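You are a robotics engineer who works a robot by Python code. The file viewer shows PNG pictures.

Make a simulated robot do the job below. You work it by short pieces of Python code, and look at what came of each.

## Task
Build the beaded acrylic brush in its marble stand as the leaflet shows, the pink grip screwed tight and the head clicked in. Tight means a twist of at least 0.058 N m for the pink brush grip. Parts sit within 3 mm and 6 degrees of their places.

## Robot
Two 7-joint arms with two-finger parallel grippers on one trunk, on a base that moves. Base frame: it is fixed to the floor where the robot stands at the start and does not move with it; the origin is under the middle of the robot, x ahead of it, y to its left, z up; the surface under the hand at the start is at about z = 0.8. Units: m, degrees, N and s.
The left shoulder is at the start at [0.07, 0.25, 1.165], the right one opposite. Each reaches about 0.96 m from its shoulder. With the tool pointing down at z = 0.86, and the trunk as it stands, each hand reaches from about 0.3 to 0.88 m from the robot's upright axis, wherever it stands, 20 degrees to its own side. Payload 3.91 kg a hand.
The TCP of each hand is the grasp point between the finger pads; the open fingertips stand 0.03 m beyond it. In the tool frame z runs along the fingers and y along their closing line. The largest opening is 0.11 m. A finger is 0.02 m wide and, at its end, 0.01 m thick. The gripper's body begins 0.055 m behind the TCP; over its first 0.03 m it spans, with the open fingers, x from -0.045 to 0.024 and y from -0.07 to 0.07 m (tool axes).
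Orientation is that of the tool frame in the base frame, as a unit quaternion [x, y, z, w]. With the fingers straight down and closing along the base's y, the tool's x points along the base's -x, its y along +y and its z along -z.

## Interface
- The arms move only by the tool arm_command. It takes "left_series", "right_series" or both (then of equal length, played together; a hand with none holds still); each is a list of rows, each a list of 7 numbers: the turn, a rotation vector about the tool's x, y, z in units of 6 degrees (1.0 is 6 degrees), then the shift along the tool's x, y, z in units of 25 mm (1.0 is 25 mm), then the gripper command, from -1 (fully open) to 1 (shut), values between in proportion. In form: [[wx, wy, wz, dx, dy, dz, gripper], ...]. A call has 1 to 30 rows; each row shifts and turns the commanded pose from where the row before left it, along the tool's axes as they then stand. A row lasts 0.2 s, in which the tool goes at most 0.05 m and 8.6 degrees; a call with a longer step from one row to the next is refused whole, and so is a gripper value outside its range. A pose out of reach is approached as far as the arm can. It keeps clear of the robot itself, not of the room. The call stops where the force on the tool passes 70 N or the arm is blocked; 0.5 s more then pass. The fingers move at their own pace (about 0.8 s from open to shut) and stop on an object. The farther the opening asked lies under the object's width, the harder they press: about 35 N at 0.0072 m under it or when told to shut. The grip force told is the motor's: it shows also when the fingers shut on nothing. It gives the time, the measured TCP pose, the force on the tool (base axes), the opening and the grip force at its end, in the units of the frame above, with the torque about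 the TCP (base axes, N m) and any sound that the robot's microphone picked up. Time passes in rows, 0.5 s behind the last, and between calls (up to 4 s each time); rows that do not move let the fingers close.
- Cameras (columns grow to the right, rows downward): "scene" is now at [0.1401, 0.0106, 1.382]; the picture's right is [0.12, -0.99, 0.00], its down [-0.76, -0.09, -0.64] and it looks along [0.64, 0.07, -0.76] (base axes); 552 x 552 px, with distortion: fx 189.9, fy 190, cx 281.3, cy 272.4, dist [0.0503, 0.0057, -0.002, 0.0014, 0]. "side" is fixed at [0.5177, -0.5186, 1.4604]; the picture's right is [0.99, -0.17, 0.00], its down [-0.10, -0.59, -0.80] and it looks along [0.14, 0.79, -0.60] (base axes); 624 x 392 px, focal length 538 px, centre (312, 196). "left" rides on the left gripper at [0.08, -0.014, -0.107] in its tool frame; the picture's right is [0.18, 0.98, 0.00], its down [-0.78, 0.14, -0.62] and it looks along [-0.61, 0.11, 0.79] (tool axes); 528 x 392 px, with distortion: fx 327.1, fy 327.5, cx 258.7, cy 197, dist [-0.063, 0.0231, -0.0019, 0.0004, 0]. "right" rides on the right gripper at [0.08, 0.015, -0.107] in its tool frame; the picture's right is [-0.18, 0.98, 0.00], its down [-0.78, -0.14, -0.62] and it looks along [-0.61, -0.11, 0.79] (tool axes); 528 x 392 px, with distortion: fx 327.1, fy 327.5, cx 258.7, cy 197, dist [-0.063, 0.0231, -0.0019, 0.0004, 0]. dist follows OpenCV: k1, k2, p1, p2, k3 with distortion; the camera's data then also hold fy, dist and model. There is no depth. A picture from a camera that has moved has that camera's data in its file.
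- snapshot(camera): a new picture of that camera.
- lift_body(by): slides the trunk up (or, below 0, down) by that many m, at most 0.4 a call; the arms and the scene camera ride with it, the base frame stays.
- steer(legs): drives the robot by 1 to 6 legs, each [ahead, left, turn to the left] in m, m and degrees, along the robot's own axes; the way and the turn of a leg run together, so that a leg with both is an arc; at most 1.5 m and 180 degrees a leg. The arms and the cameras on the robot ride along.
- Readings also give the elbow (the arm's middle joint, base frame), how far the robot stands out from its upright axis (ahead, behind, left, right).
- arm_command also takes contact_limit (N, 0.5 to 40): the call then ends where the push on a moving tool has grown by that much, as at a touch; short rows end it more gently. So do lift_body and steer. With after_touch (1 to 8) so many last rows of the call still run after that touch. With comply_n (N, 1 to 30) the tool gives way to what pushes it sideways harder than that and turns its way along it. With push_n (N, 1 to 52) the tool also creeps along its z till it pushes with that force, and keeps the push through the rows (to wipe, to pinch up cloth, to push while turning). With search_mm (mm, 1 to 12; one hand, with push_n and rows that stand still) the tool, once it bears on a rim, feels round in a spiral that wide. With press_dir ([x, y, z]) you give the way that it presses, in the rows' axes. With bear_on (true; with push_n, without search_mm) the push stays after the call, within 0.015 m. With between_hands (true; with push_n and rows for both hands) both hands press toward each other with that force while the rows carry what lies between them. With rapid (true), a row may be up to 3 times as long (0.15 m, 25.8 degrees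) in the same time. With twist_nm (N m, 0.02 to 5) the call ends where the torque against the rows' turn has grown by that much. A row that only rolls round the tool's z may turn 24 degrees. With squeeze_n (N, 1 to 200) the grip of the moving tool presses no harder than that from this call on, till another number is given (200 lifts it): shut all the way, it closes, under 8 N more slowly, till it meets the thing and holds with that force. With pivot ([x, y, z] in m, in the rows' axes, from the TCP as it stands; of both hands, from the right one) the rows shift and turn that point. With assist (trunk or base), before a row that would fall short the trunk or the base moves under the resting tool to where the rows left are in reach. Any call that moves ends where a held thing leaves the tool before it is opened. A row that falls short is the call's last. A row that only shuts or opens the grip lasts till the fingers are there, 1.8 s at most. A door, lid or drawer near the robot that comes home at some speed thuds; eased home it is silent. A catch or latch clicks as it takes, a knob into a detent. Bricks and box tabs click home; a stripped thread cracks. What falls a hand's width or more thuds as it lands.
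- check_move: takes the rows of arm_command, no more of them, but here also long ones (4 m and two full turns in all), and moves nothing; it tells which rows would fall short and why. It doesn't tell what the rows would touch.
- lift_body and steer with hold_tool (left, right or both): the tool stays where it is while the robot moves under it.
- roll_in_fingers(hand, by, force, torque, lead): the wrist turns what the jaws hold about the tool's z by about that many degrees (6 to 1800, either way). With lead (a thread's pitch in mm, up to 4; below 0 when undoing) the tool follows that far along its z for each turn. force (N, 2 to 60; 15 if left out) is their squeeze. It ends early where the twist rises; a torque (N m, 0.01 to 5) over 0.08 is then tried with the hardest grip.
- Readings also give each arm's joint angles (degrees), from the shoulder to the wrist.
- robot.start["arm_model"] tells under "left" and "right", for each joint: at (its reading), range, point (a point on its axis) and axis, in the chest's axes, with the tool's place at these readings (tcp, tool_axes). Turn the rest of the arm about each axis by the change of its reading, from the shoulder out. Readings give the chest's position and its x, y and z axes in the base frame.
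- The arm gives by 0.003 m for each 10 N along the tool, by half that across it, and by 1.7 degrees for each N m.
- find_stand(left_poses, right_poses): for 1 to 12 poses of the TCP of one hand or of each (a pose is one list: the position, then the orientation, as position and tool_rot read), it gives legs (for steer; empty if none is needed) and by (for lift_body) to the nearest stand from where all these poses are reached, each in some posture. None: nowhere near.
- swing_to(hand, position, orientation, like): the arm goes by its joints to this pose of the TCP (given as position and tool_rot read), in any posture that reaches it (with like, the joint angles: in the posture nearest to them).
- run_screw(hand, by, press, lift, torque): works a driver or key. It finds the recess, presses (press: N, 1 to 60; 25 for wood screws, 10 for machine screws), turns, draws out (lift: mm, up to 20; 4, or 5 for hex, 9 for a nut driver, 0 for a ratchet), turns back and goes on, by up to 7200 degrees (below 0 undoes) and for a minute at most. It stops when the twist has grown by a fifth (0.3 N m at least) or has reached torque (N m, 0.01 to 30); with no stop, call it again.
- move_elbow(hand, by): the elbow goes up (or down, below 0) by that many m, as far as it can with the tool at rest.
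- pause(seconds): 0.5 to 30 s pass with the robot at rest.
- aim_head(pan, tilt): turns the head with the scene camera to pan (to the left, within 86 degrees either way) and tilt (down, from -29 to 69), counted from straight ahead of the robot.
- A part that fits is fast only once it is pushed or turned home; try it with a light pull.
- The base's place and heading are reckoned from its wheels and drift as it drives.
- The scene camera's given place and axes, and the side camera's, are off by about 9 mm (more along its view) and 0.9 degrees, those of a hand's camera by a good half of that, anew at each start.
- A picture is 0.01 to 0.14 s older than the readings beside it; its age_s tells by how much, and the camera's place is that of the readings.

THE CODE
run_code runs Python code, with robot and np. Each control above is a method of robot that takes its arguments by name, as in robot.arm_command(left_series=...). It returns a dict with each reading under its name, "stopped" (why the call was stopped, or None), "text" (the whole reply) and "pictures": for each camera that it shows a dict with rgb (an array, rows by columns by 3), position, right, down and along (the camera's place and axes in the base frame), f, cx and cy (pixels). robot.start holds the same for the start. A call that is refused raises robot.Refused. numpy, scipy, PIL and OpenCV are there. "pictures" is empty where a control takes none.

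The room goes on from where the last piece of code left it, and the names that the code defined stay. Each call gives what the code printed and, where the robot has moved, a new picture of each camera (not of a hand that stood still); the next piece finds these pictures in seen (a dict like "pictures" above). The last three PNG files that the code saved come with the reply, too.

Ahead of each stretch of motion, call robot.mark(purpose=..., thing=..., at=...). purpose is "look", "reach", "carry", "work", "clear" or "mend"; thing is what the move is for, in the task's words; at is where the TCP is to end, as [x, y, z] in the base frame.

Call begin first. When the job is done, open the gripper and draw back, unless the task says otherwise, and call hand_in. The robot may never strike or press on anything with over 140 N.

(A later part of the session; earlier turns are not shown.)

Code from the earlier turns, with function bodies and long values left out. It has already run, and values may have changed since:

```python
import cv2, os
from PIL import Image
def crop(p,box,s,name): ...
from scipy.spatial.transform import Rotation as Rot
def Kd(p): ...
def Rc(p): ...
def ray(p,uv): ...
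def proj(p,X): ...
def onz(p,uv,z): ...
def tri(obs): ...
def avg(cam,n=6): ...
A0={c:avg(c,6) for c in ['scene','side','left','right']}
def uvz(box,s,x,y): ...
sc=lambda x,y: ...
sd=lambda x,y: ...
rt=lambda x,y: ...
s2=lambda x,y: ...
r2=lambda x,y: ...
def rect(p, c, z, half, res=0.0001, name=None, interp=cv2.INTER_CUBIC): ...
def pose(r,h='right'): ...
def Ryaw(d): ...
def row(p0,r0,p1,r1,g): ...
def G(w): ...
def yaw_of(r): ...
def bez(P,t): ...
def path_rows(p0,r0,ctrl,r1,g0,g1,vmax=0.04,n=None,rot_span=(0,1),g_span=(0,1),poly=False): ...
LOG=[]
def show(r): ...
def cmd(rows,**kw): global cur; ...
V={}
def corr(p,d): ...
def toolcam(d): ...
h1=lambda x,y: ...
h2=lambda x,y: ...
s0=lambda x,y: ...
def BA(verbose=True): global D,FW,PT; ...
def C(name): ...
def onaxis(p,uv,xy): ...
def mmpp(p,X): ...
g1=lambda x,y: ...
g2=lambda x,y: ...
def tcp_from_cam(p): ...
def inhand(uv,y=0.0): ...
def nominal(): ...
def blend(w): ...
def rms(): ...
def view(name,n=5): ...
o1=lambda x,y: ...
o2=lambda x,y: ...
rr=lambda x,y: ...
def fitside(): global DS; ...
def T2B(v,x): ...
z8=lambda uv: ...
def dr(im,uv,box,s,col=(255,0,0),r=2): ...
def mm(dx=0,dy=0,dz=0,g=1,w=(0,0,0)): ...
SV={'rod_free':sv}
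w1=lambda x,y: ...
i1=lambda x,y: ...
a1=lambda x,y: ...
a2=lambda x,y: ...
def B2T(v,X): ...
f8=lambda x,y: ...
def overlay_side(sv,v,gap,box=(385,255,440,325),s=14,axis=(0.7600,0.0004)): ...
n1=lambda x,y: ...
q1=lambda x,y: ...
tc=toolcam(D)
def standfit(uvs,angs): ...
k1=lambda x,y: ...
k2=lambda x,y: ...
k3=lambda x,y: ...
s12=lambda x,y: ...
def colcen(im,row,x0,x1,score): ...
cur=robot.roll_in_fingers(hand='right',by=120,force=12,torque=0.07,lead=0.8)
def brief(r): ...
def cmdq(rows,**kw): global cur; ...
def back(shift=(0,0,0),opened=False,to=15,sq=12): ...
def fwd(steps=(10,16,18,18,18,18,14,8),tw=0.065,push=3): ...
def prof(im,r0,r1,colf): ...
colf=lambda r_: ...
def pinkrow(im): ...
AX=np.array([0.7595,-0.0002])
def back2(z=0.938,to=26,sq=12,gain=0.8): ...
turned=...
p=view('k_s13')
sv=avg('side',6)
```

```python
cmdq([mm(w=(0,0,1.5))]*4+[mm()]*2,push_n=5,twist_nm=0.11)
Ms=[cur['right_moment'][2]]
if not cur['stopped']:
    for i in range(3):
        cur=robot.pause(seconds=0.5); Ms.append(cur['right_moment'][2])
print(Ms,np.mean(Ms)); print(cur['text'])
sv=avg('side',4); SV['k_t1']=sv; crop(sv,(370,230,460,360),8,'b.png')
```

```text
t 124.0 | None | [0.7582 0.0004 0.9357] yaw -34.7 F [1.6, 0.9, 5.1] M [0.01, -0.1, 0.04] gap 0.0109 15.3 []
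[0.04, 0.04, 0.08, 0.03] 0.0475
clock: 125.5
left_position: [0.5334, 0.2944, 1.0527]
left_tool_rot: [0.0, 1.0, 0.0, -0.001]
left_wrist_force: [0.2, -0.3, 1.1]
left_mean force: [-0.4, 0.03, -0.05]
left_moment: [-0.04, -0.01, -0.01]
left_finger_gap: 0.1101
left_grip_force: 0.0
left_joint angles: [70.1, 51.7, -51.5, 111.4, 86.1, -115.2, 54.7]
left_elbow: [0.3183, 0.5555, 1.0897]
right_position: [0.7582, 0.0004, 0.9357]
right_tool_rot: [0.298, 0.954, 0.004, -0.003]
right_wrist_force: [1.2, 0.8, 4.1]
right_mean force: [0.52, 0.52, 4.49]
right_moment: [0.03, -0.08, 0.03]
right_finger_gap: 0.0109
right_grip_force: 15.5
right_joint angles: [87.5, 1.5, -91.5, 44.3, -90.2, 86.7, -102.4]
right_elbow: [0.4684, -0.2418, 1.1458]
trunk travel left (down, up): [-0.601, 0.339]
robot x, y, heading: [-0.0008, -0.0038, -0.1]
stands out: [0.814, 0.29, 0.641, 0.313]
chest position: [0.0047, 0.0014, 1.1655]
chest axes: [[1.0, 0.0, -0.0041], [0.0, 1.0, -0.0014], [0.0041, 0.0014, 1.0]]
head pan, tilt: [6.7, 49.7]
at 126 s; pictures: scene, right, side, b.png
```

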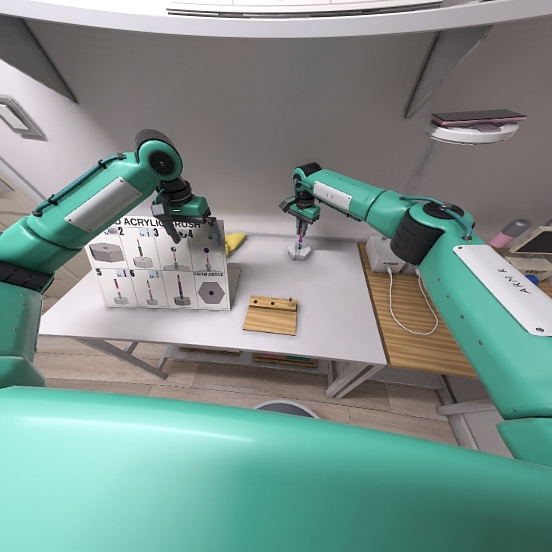

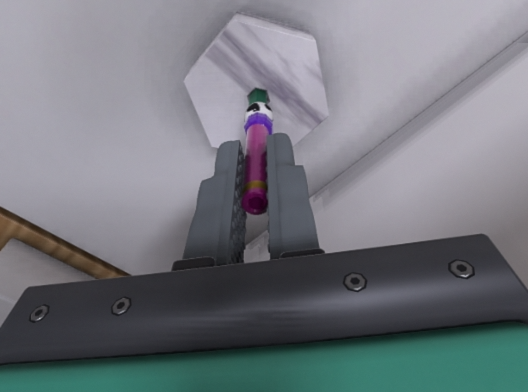

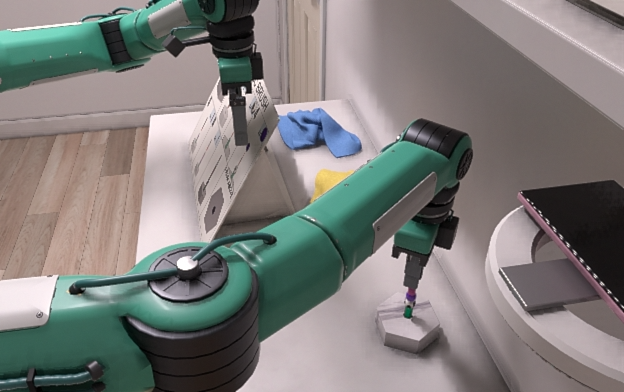

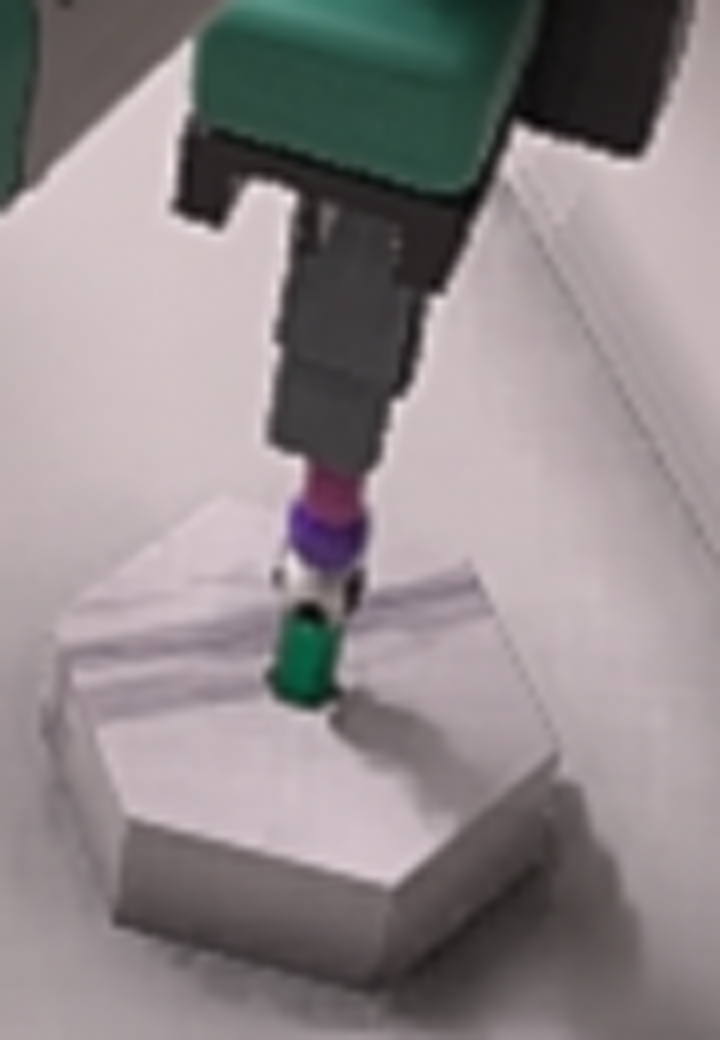

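```python
def snug(deg,tw,n=3,step=3):
    global cur
    k=int(round(deg/step))
    cmdq([mm(w=(0,0,deg/k))]*k,push_n=5,twist_nm=tw)
    Ms=[cur['right_moment'][2]]
    if not cur['stopped']:
        for i in range(n):
            cur=robot.pause(seconds=0.5); Ms.append(cur['right_moment'][2])
    print(Ms,np.mean(Ms))
snug(15,0.07)
sv=avg('side',4); SV['k_t2']=sv; crop(sv,(370,230,460,360),8,'b.png')
```

```text
t 128.1 | None | [0.7583 0.0002 0.9356] yaw -49.6 F [1.7, 1.0, 6.2] M [0.08, -0.08, 0.05] gap 0.0109 15.4 []
[0.05, 0.08, 0.07, 0.05] 0.0625
at 130 s; pictures: scene, right, side, b.png
```

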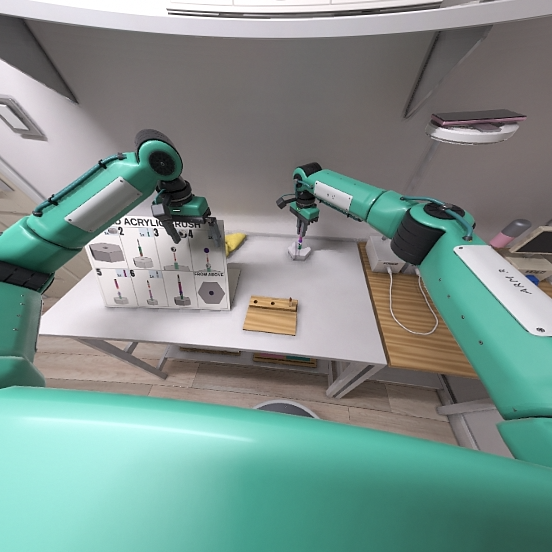

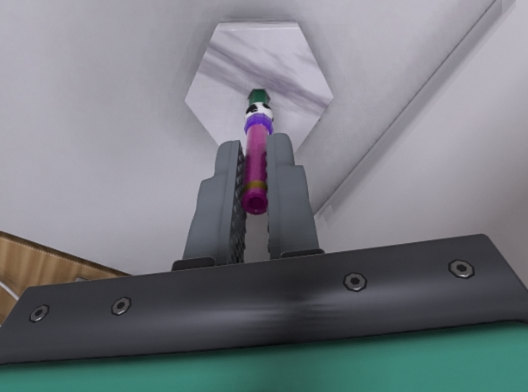

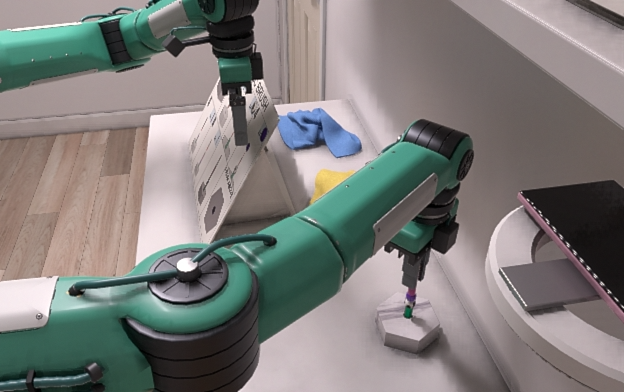

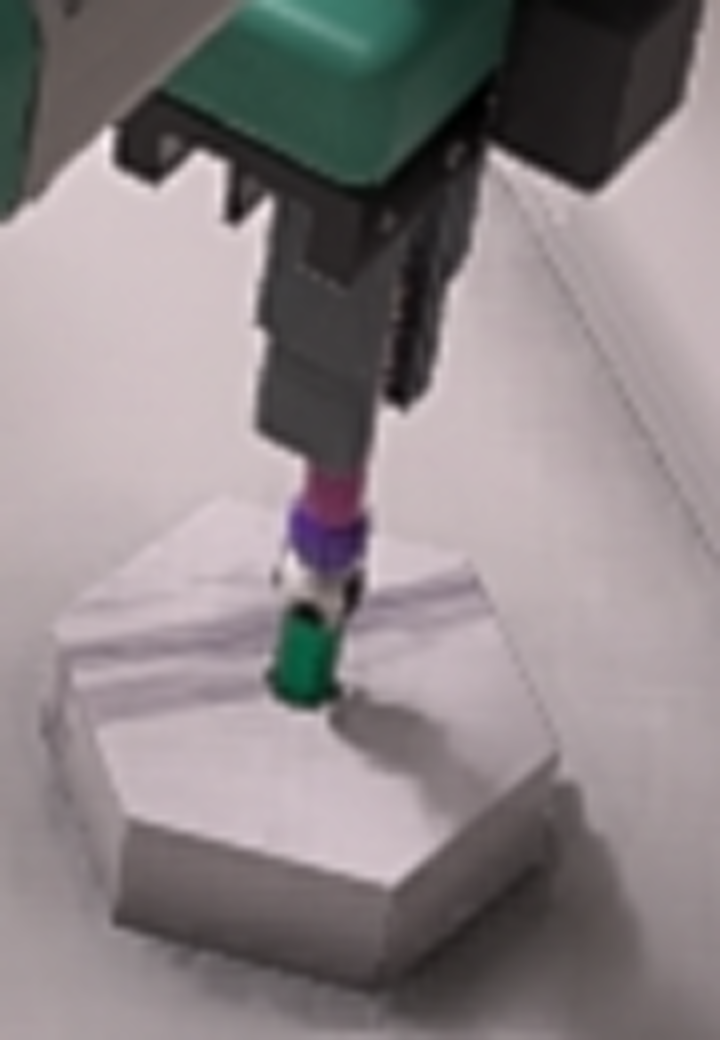

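```python
snug(21,0.07,n=4)
print(cur['text'].split('head pan')[1])
sv=avg('side',4); SV['k_t3']=sv; crop(sv,(370,230,460,360),8,'b.png')
p=view('k_t3'); crop(p,(215,50,300,220),7,'a.png')
```

```text
t 133.0 | None | [0.7584 0.0002 0.9356] yaw -70.4 F [1.8, 1.8, 5.5] M [0.04, -0.07, 0.12] gap 0.011 16.0 []
[0.12, 0.11, 0.1, 0.14, 0.08] 0.10999999999999999
, tilt: [6.7, 49.7]
k_t3 blended [0.759  0.0002 0.9353] yaw -70.47 tilt [0.01 0.97]
at 135 s; pictures: scene, right, side, b.png, a.png
```

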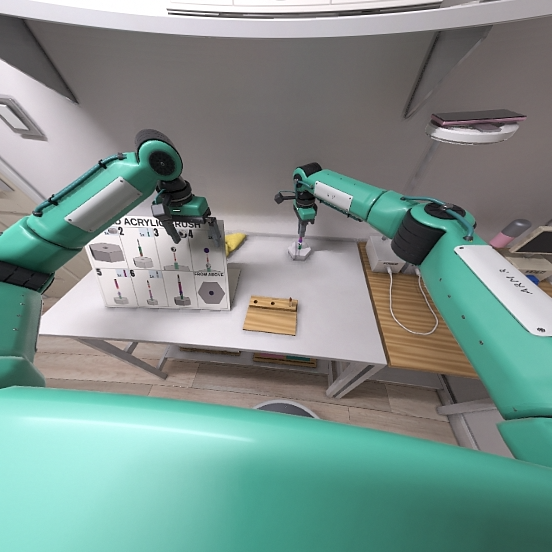

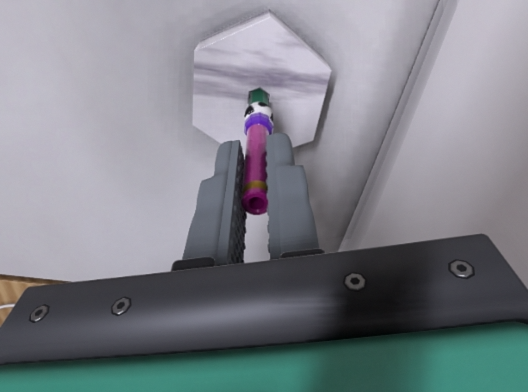

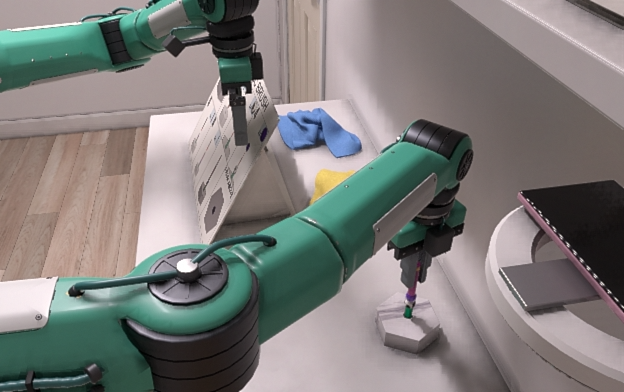

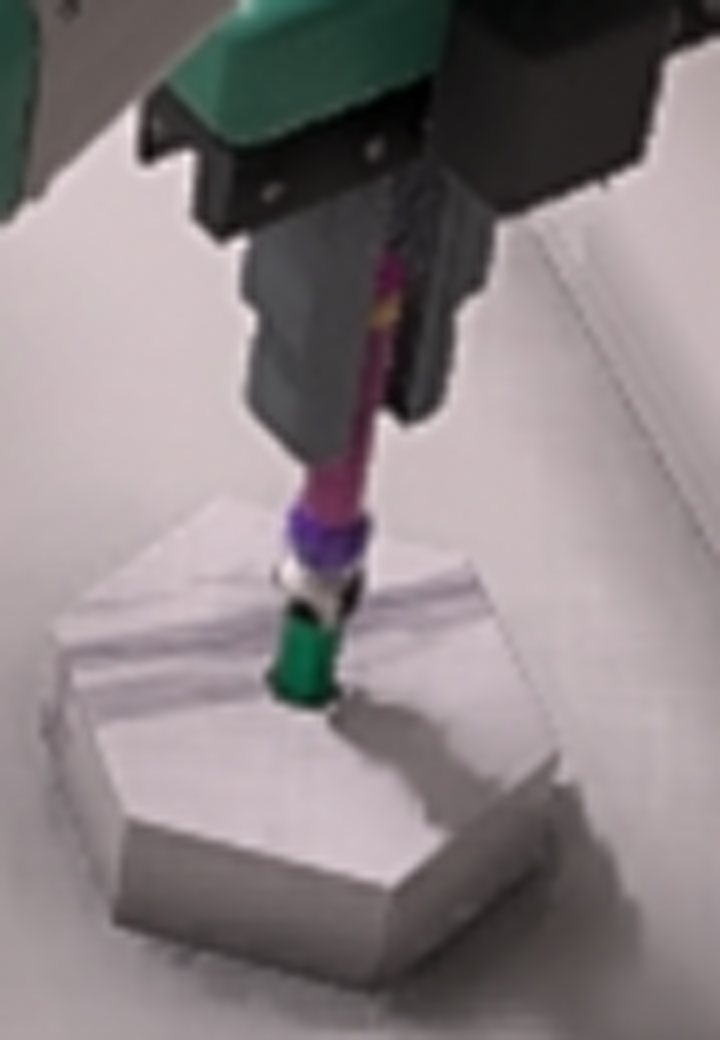

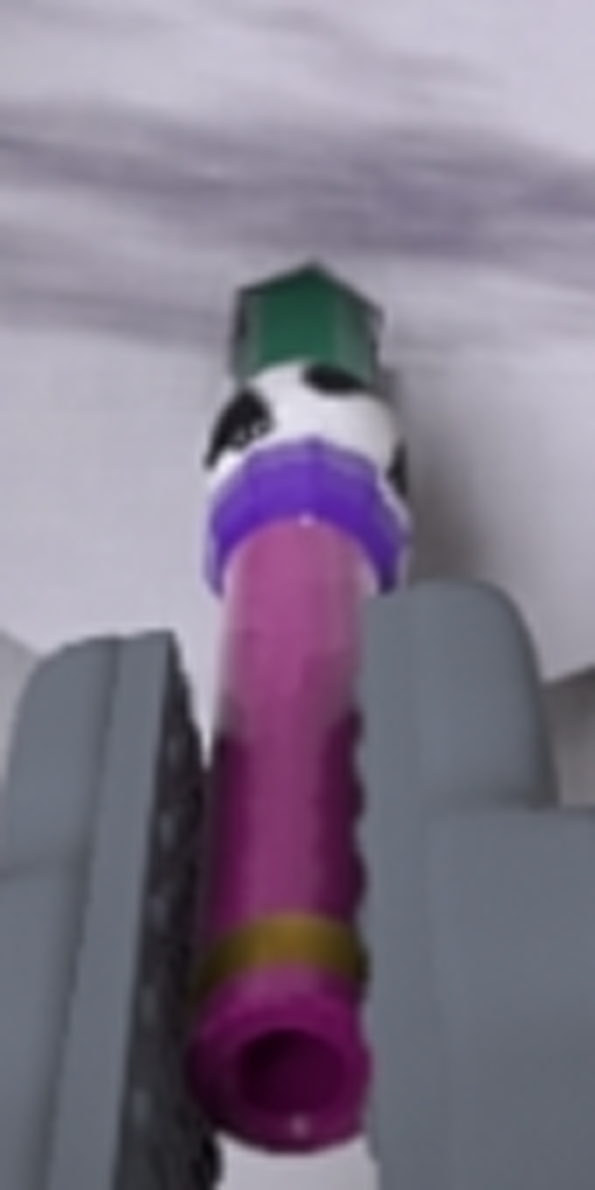

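```python
keys=set()
for r in LOG: keys|=set(r.keys())
print(keys)
def unwrap(name,c,z0,z1,half=0.010,res=0.00006):
    p=C(name); d=np.array(c[:2])-p['position'][:2]; d/=np.linalg.norm(d); n=np.array([d[1],-d[0]])
    zs=np.arange(z1,z0,-res); ss=np.arange(-half,half,res); S_,Z=np.meshgrid(ss,zs)
    Pn=np.c_[c[0]+S_.ravel()*n[0],c[1]+S_.ravel()*n[1],Z.ravel()]
    uv=proj(p,Pn).reshape(*Z.shape,2).astype(np.float32); im=cv2.remap(p['rgb'],uv[...,0],uv[...,1],cv2.INTER_CUBIC)
    for z in np.arange(np.ceil(z0*200)/200,z1,0.005):
        y=int((z1-z)/res); cv2.line(im,(0,y),(15,y),(255,0,0),1); cv2.putText(im,'%.3f'%z,(16,y+4),0,0.4,(255,0,0),1)
    return im
h=PT['htip']
Image.fromarray(np.hstack([unwrap(n,h,0.808,0.876) for n in ('p_hover','w_hover','k_low','rod_grip')])).save('a.png')
crop(A0['left'],(440,0,528,90),10,'b.png')
```

```text
{'text', 'chest axes', 'stopped in row 12 (right hand)', 'stands out', 'pictures', 'left_finger_gap', 'left_elbow', 'left_tool_rot', 'right_position', 'right_tool_rot', 'left_grip_force', 'robot x, y, heading', 'strokes', 'left_moment', 'left_joint angles', 'right_mean force', 'right_wrist_force', 'left_position', 'right_finger_gap', 'left_wrist_force', 'head pan, tilt', 'stopped in row 10 (right hand)', 'stopped in row 14 (right hand)', 'right_joint angles', "right joints allow a turn about the tool's z of", 'chest position', 'left_mean force', 'right_moment', 'right_elbow', 'stopped', 'stopped in row 15 (right hand)', 'clock', 'trunk travel left (down, up)', 'stopped in row 6 (right hand)', 'fingers rolled', 'right_grip_force'}
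at 135 s; pictures: a.png, b.png
```

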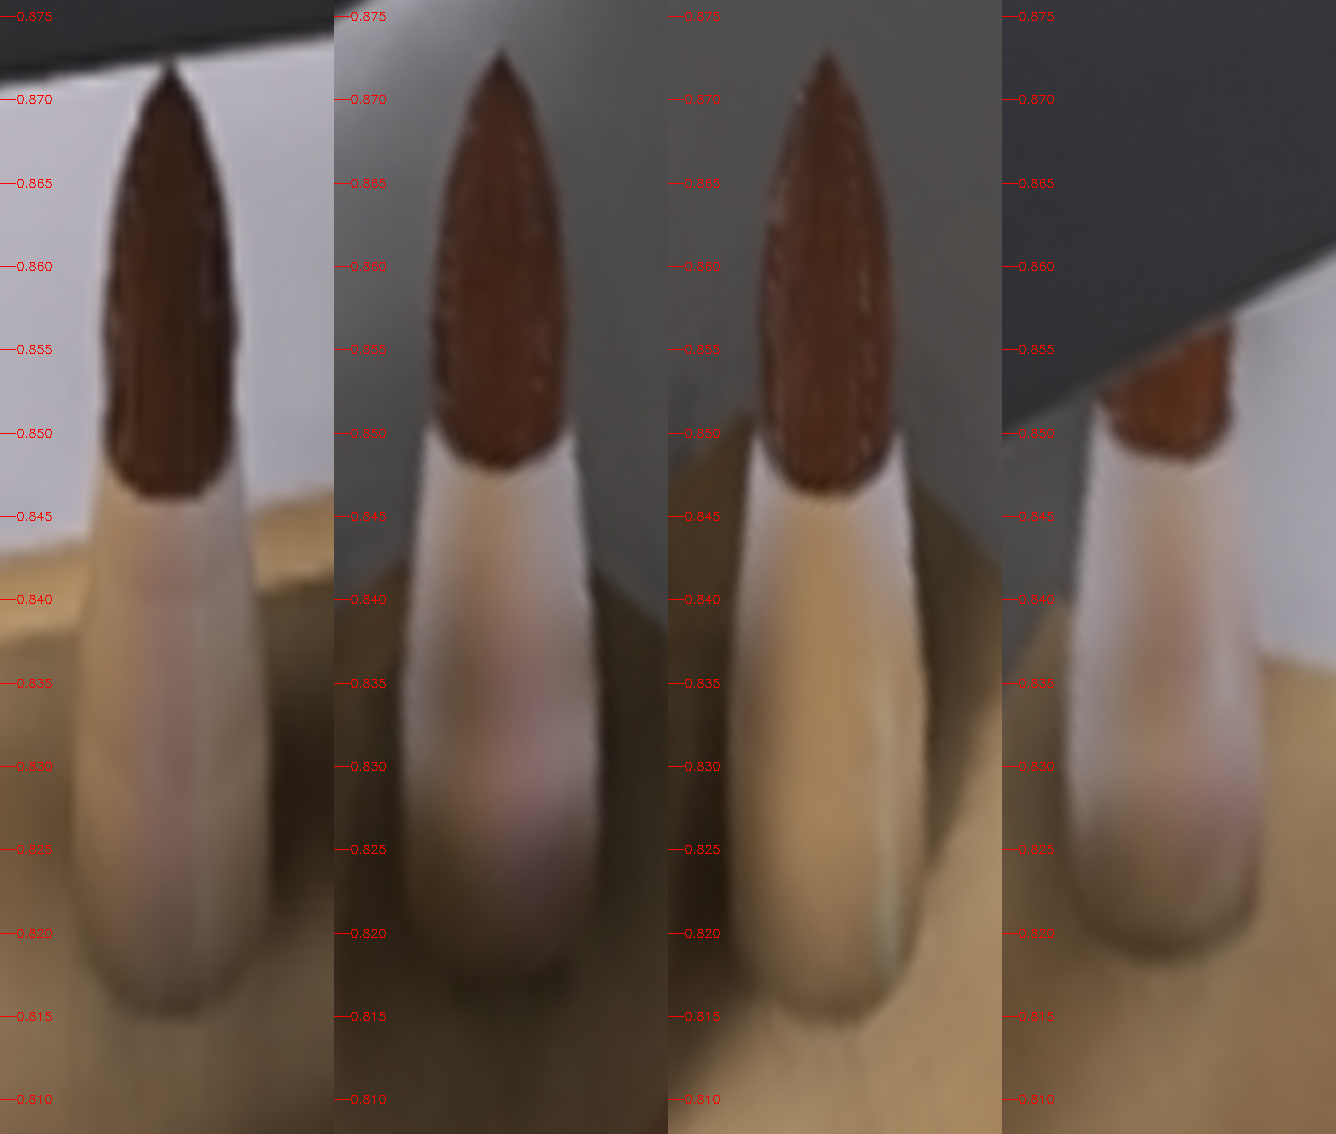

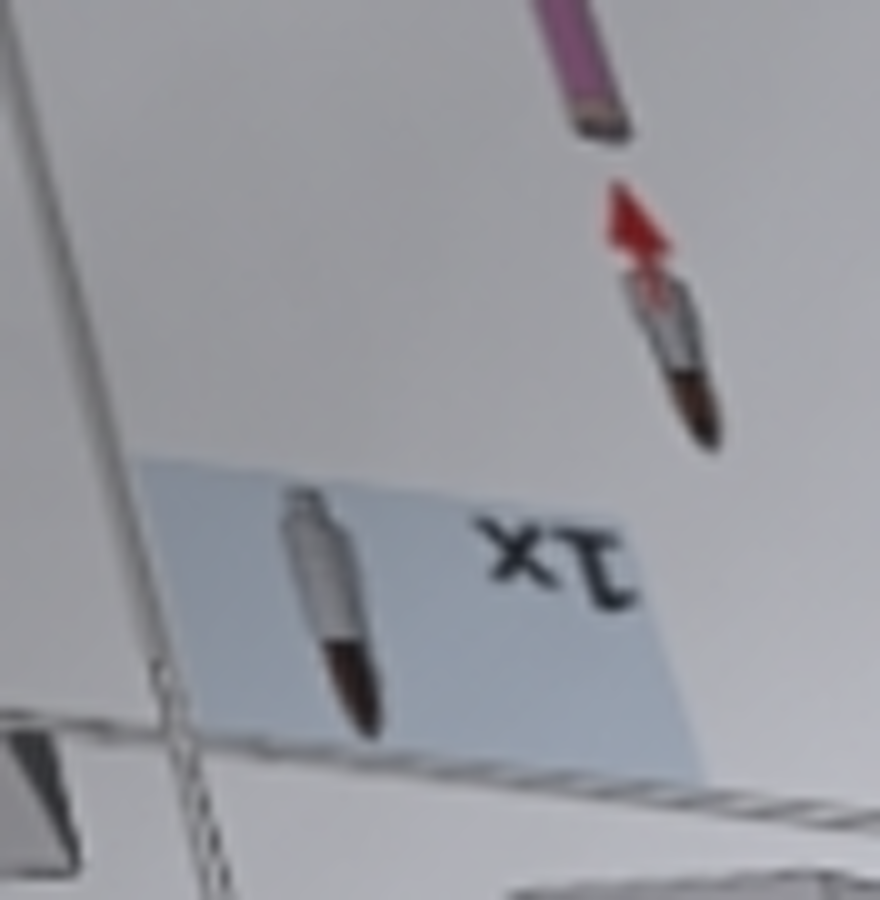

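```python
v=V['k_t3']; p0,r0=v['bp'],v['br']
robot.mark(purpose='clear',thing='pink brush grip',at=[0.759,0,0.99])
cmd([mm(g=G(0.03))])
p0,r0=pose(cur)
tgt=np.array([0.4795,0.0158,0.885])
rows=path_rows(p0,r0,[([p0[0],p0[1],1.005],0.025),([tgt[0],tgt[1],0.96],0.04),(tgt,0)],Ryaw(0),G(0.03),G(0.028),poly=True,n=20,rot_span=(0.12,0.92))
print(np.abs(np.array(rows)).max(0),robot.check_move(right_series=rows)['text'])
robot.mark(purpose='reach',thing='brush head',at=list(tgt))
cmd(rows)
p=view('h_hover'); crop(p,(200,90,310,230),8,'a.png')
sv=avg('side',5); SV['k_free']=sv; crop(sv,(385,250,440,335),12,'b.png')
```

```text
t 136.0 stop None pos [0.7586 0.0001 0.9355] yaw -70.30 tilt [-0.2  0.7] F [0.1, 0.5, -0.3] M [0.03, 0.0, -0.01] gap 0.03 grip 0.2
   joints [87.5, 1.7, -91.4, 44.5, -90.1, 86.6, -66.8] elbow [0.4681, -0.2411, 1.1471] chest [0.0064, 0.0023, 1.1658]
   > right joints allow a turn about the tool's z of: [240.0, -100.0]
[0.0076 0.0095 1.0969 1.0577 0.9401 0.8597 0.4909] every row is in reach
t 140.6 stop None pos [0.4796 0.0181 0.8824] yaw -0.34 tilt [-0.34 -0.34] F [-0.5, 0.0, 0.1] M [-0.02, 0.01, 0.07] gap 0.0288 grip 0.1
   joints [83.3, 17.3, -96.5, 106.3, -98.5, 84.0, -89.8] elbow [0.4539, -0.3508, 1.1176] chest [0.0044, 0.0019, 1.1661]
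   > right joints allow a turn about the tool's z of: [270.0, -80.0]
h_hover blended [0.4793 0.0178 0.8825] yaw -0.37 tilt [-0.31 -0.34]
at 141 s; pictures: scene, right, side, a.png, b.png
```

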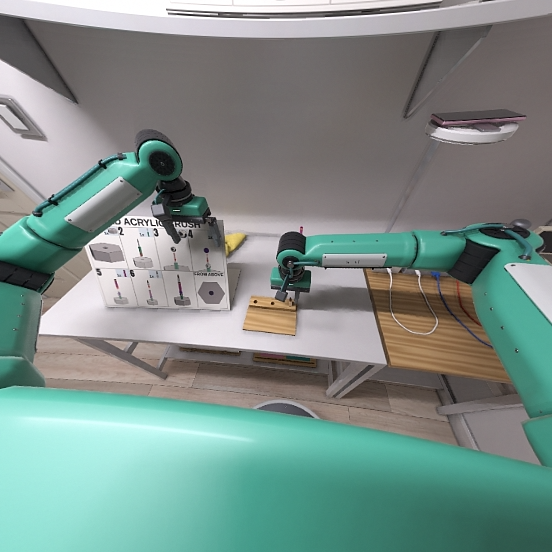

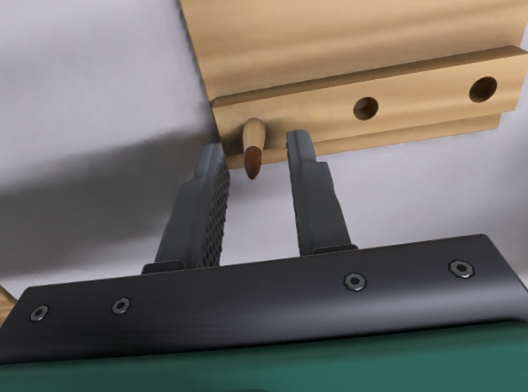

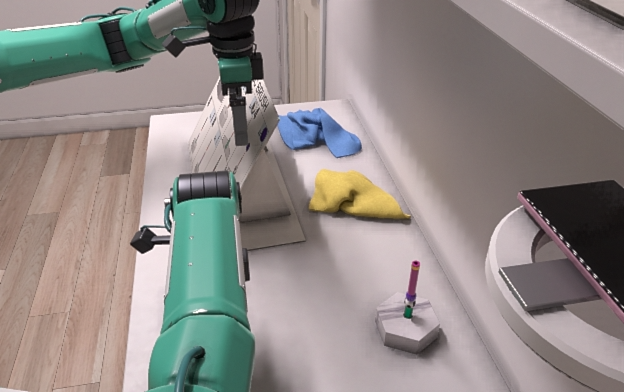

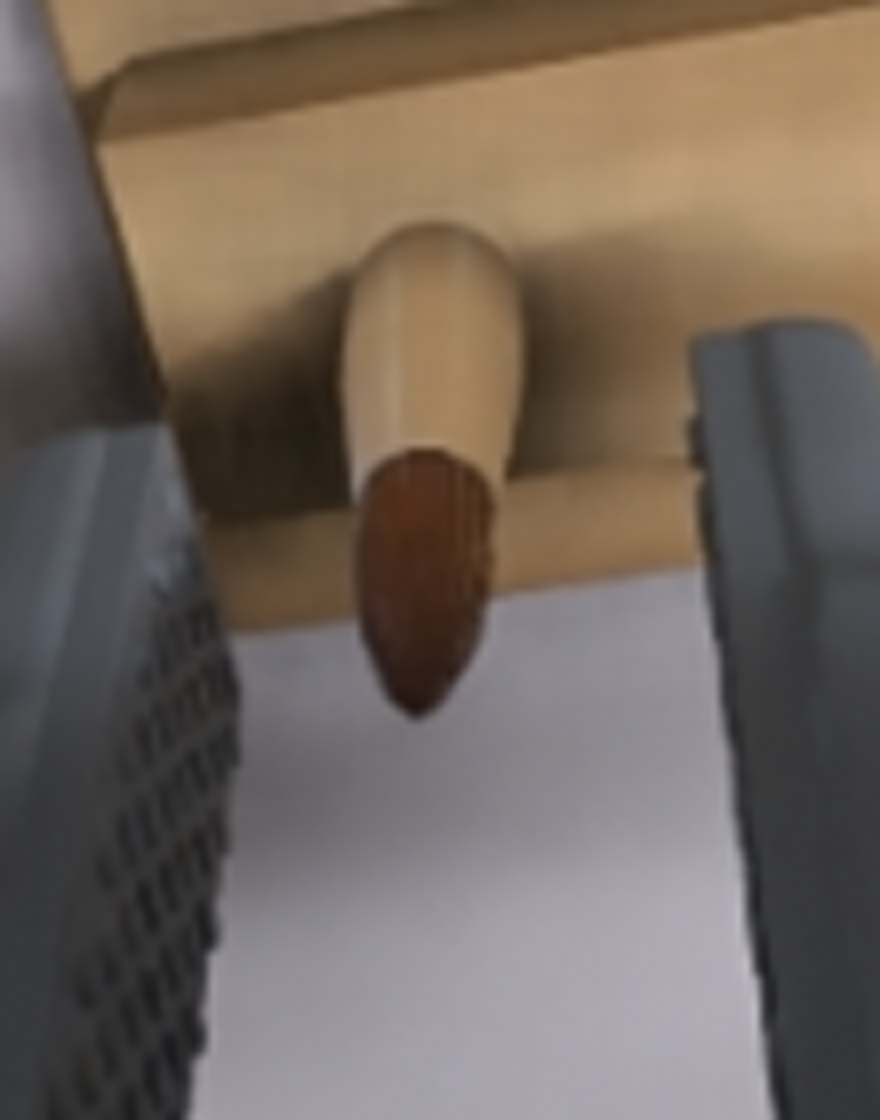

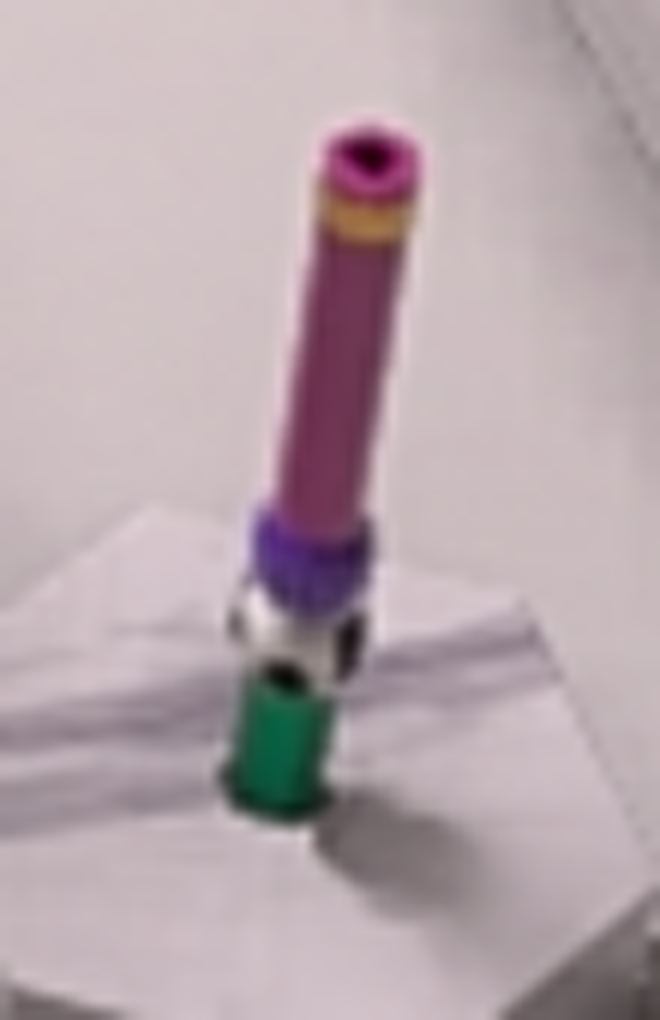

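```python
e1=lambda x,y:uvz((200,90),8,x,y)
v=V['h_hover']; zt=v['bp'][2]-0.8725
a=onz(tc,e1(416,716),zt); b=onz(tc,e1(435,222),zt+0.0495)-[0.006,0.0012,0]; print(a,b,T2B(v,a),T2B(v,b))
p0,r0=v['bp'],v['br']
X=(T2B(v,a)+T2B(v,b))/2
tgt=np.r_[p0[:2]+(X[:2]-p0[:2])*0.8,0.8565]; print(tgt)
r1=r0*Rot.from_rotvec((r0.inv()*Ryaw(0)).as_rotvec()*0.7)
rows=path_rows(p0,r0,[[tgt[0],tgt[1],0.875],tgt],r1,G(0.028),G(0.02),n=4)
robot.mark(purpose='reach',thing='brush head',at=list(tgt))
cmd(rows)
p=view('h_low'); crop(p,(200,100,310,240),8,'a.png')
```

```text
[ 0.0004 -0.0019  0.01  ] [-0.0003 -0.0018  0.0595] [0.4788 0.0158 0.8725] [0.4792 0.0156 0.823 ]
[0.4791 0.0161 0.8565]
t 142.1 stop None pos [0.479  0.0144 0.8569] yaw 0.23 tilt [-0.11 -0.23] F [0.8, -0.5, 1.1] M [0.0, -0.01, 0.0] gap 0.0209 grip 0.0
   joints [81.3, 17.5, -98.1, 105.6, -101.1, 82.0, -90.7] elbow [0.4526, -0.354, 1.1044] chest [0.0044, 0.0018, 1.1661]
   > right joints allow a turn about the tool's z of: [280.0, -80.0]
h_low blended [0.4788 0.0139 0.8566] yaw 0.14 tilt [-0.15 -0.18]
at 142 s; pictures: scene, right, side, a.png
```

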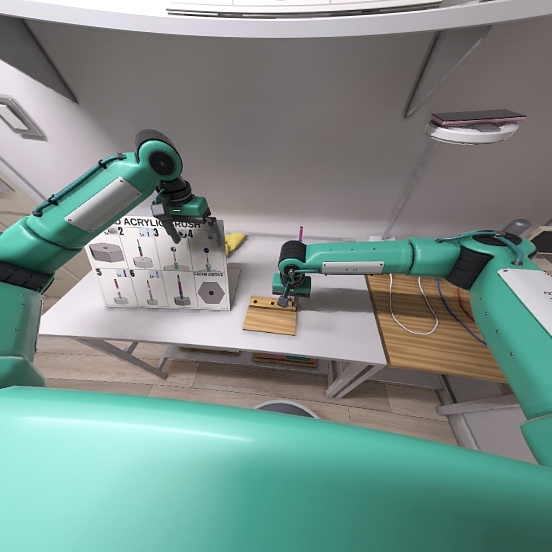

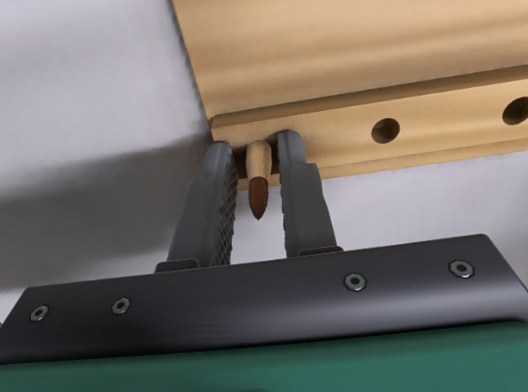

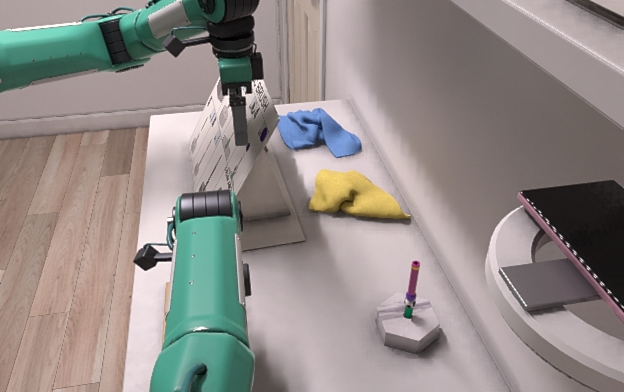

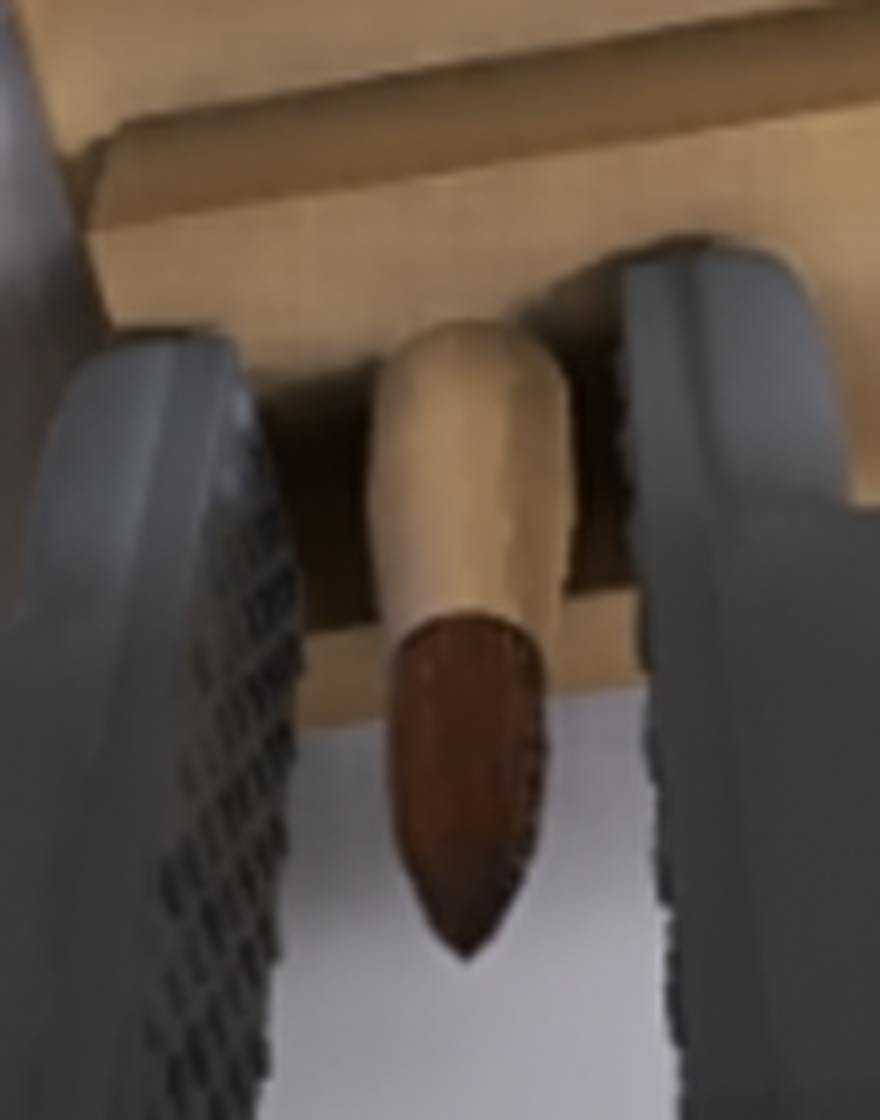

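```python
e2=lambda x,y:uvz((200,100),8,x,y)
zt=V['h_low']['bp'][2]-0.8725
print(onz(tc,e2(466,960),zt),onz(tc,e2(472,320),zt+0.0495)-[0.006,0.0012,0])
cmd([mm(0,0.5,0,G(0.018)),mm(g=1)],squeeze_n=32)
p=view('h_grip'); crop(p,(200,100,310,240),8,'a.png')
```

```text
[ 0.0001  0.0009 -0.0159] [-0.0001  0.0009  0.0336]
t 143.0 stop None pos [0.4789 0.0148 0.8574] yaw 0.11 tilt [0.11 0.34] F [-0.5, 0.8, -0.2] M [0.0, 0.0, -0.04] gap 0.0099 grip 35.0
   joints [81.3, 17.7, -98.1, 106.0, -101.5, 81.7, -90.5] elbow [0.4518, -0.3519, 1.1058] chest [0.0044, 0.0018, 1.1661]
   > right joints allow a turn about the tool's z of: [270.0, -80.0]
h_grip blended [0.4787 0.015  0.8573] yaw 0.15 tilt [0.13 0.36]
at 143 s; pictures: scene, right, side, a.png
```

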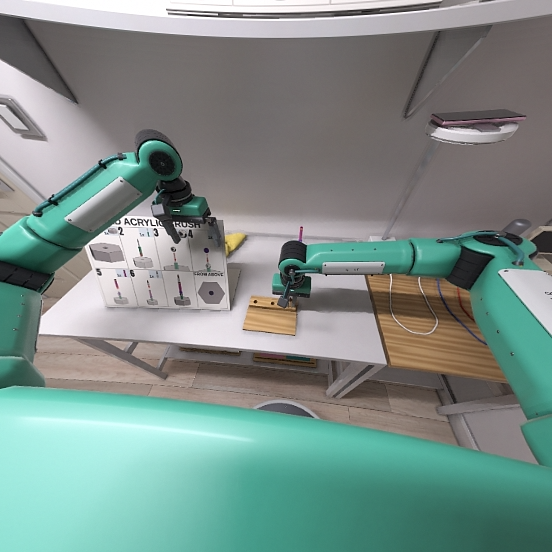

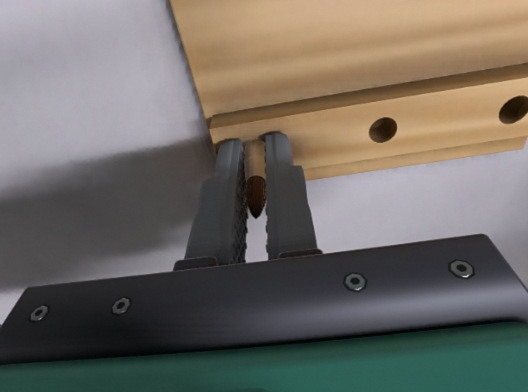

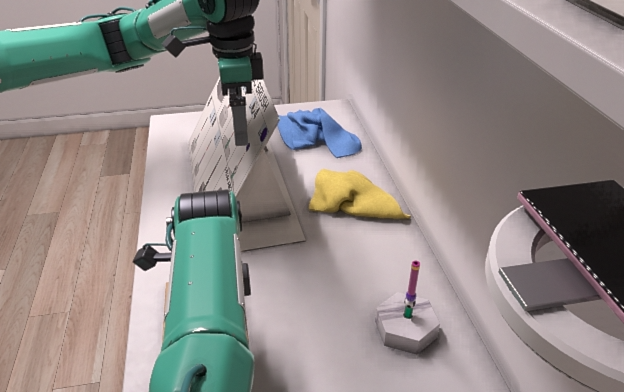

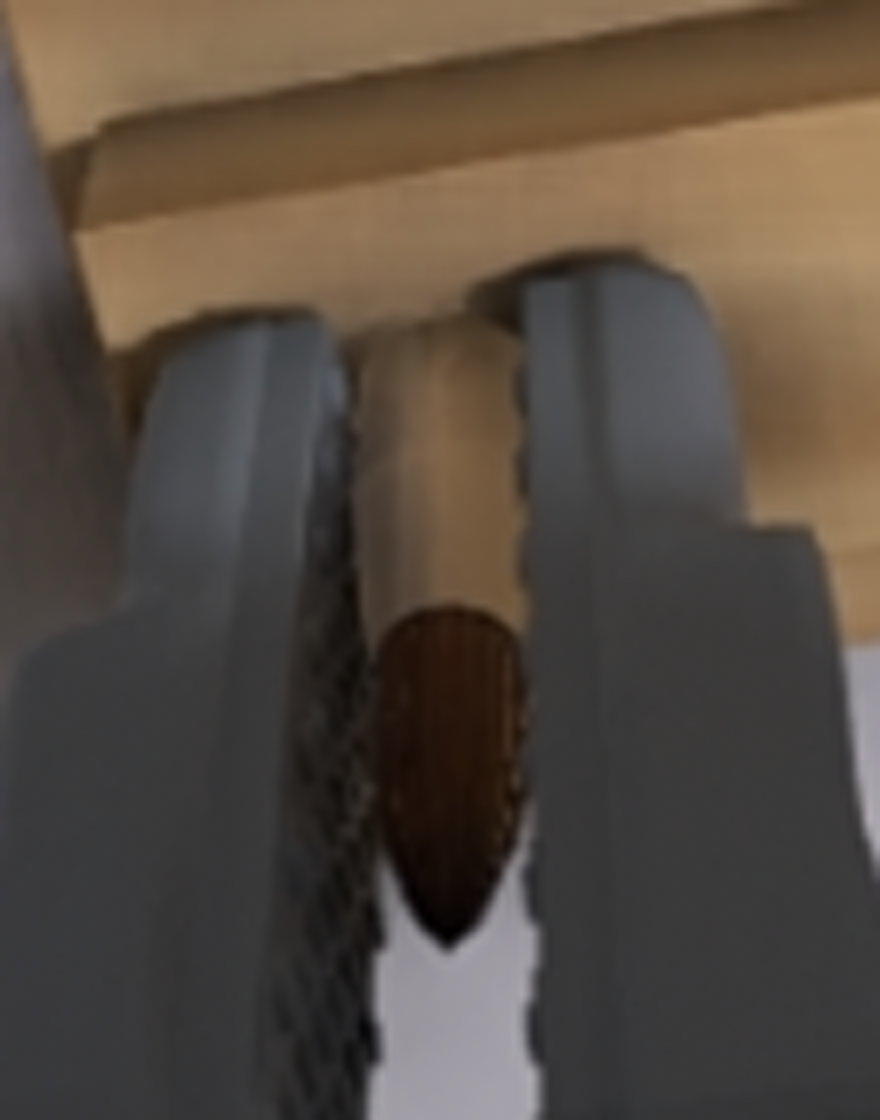

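```python
v=V['h_grip']; p0,r0=v['bp'],v['br']
tgt=np.array([0.7592,-0.0003,1.003])
rows=path_rows(p0,r0,[([p0[0],p0[1],0.96],0.07),([tgt[0]-0.01,tgt[1],1.025],0.04),(tgt,0)],Ryaw(0),1,1,poly=True,n=16)
print(robot.check_move(right_series=rows)['text'])
robot.mark(purpose='carry',thing='brush head',at=list(tgt))
cmd(rows)
p=view('h_over'); crop(p,(215,50,300,225),6,'a.png'); crop(p,(225,100,290,160),14,'c.png')
sv=avg('side',5); SV['h_over']=sv; crop(sv,(390,215,450,300),12,'b.png')
```

```text
every row is in reach
t 146.5 stop None pos [ 0.7591 -0.0014  1.0015] yaw -0.00 tilt [ 0.   -0.23] F [0.1, 0.5, 0.1] M [0.03, -0.01, 0.0] gap 0.0099 grip 34.8
   joints [92.4, 1.4, -89.8, 44.5, -88.9, 91.9, -136.9] elbow [0.4727, -0.2386, 1.1824] chest [0.0059, 0.0008, 1.1653]
   > right joints allow a turn about the tool's z of: [310.0, -30.0]
h_over blended [ 0.759  -0.0012  1.0016] yaw 0.03 tilt [-0.04 -0.25]
at 147 s; pictures: scene, right, side, a.png, c.png, b.png
```

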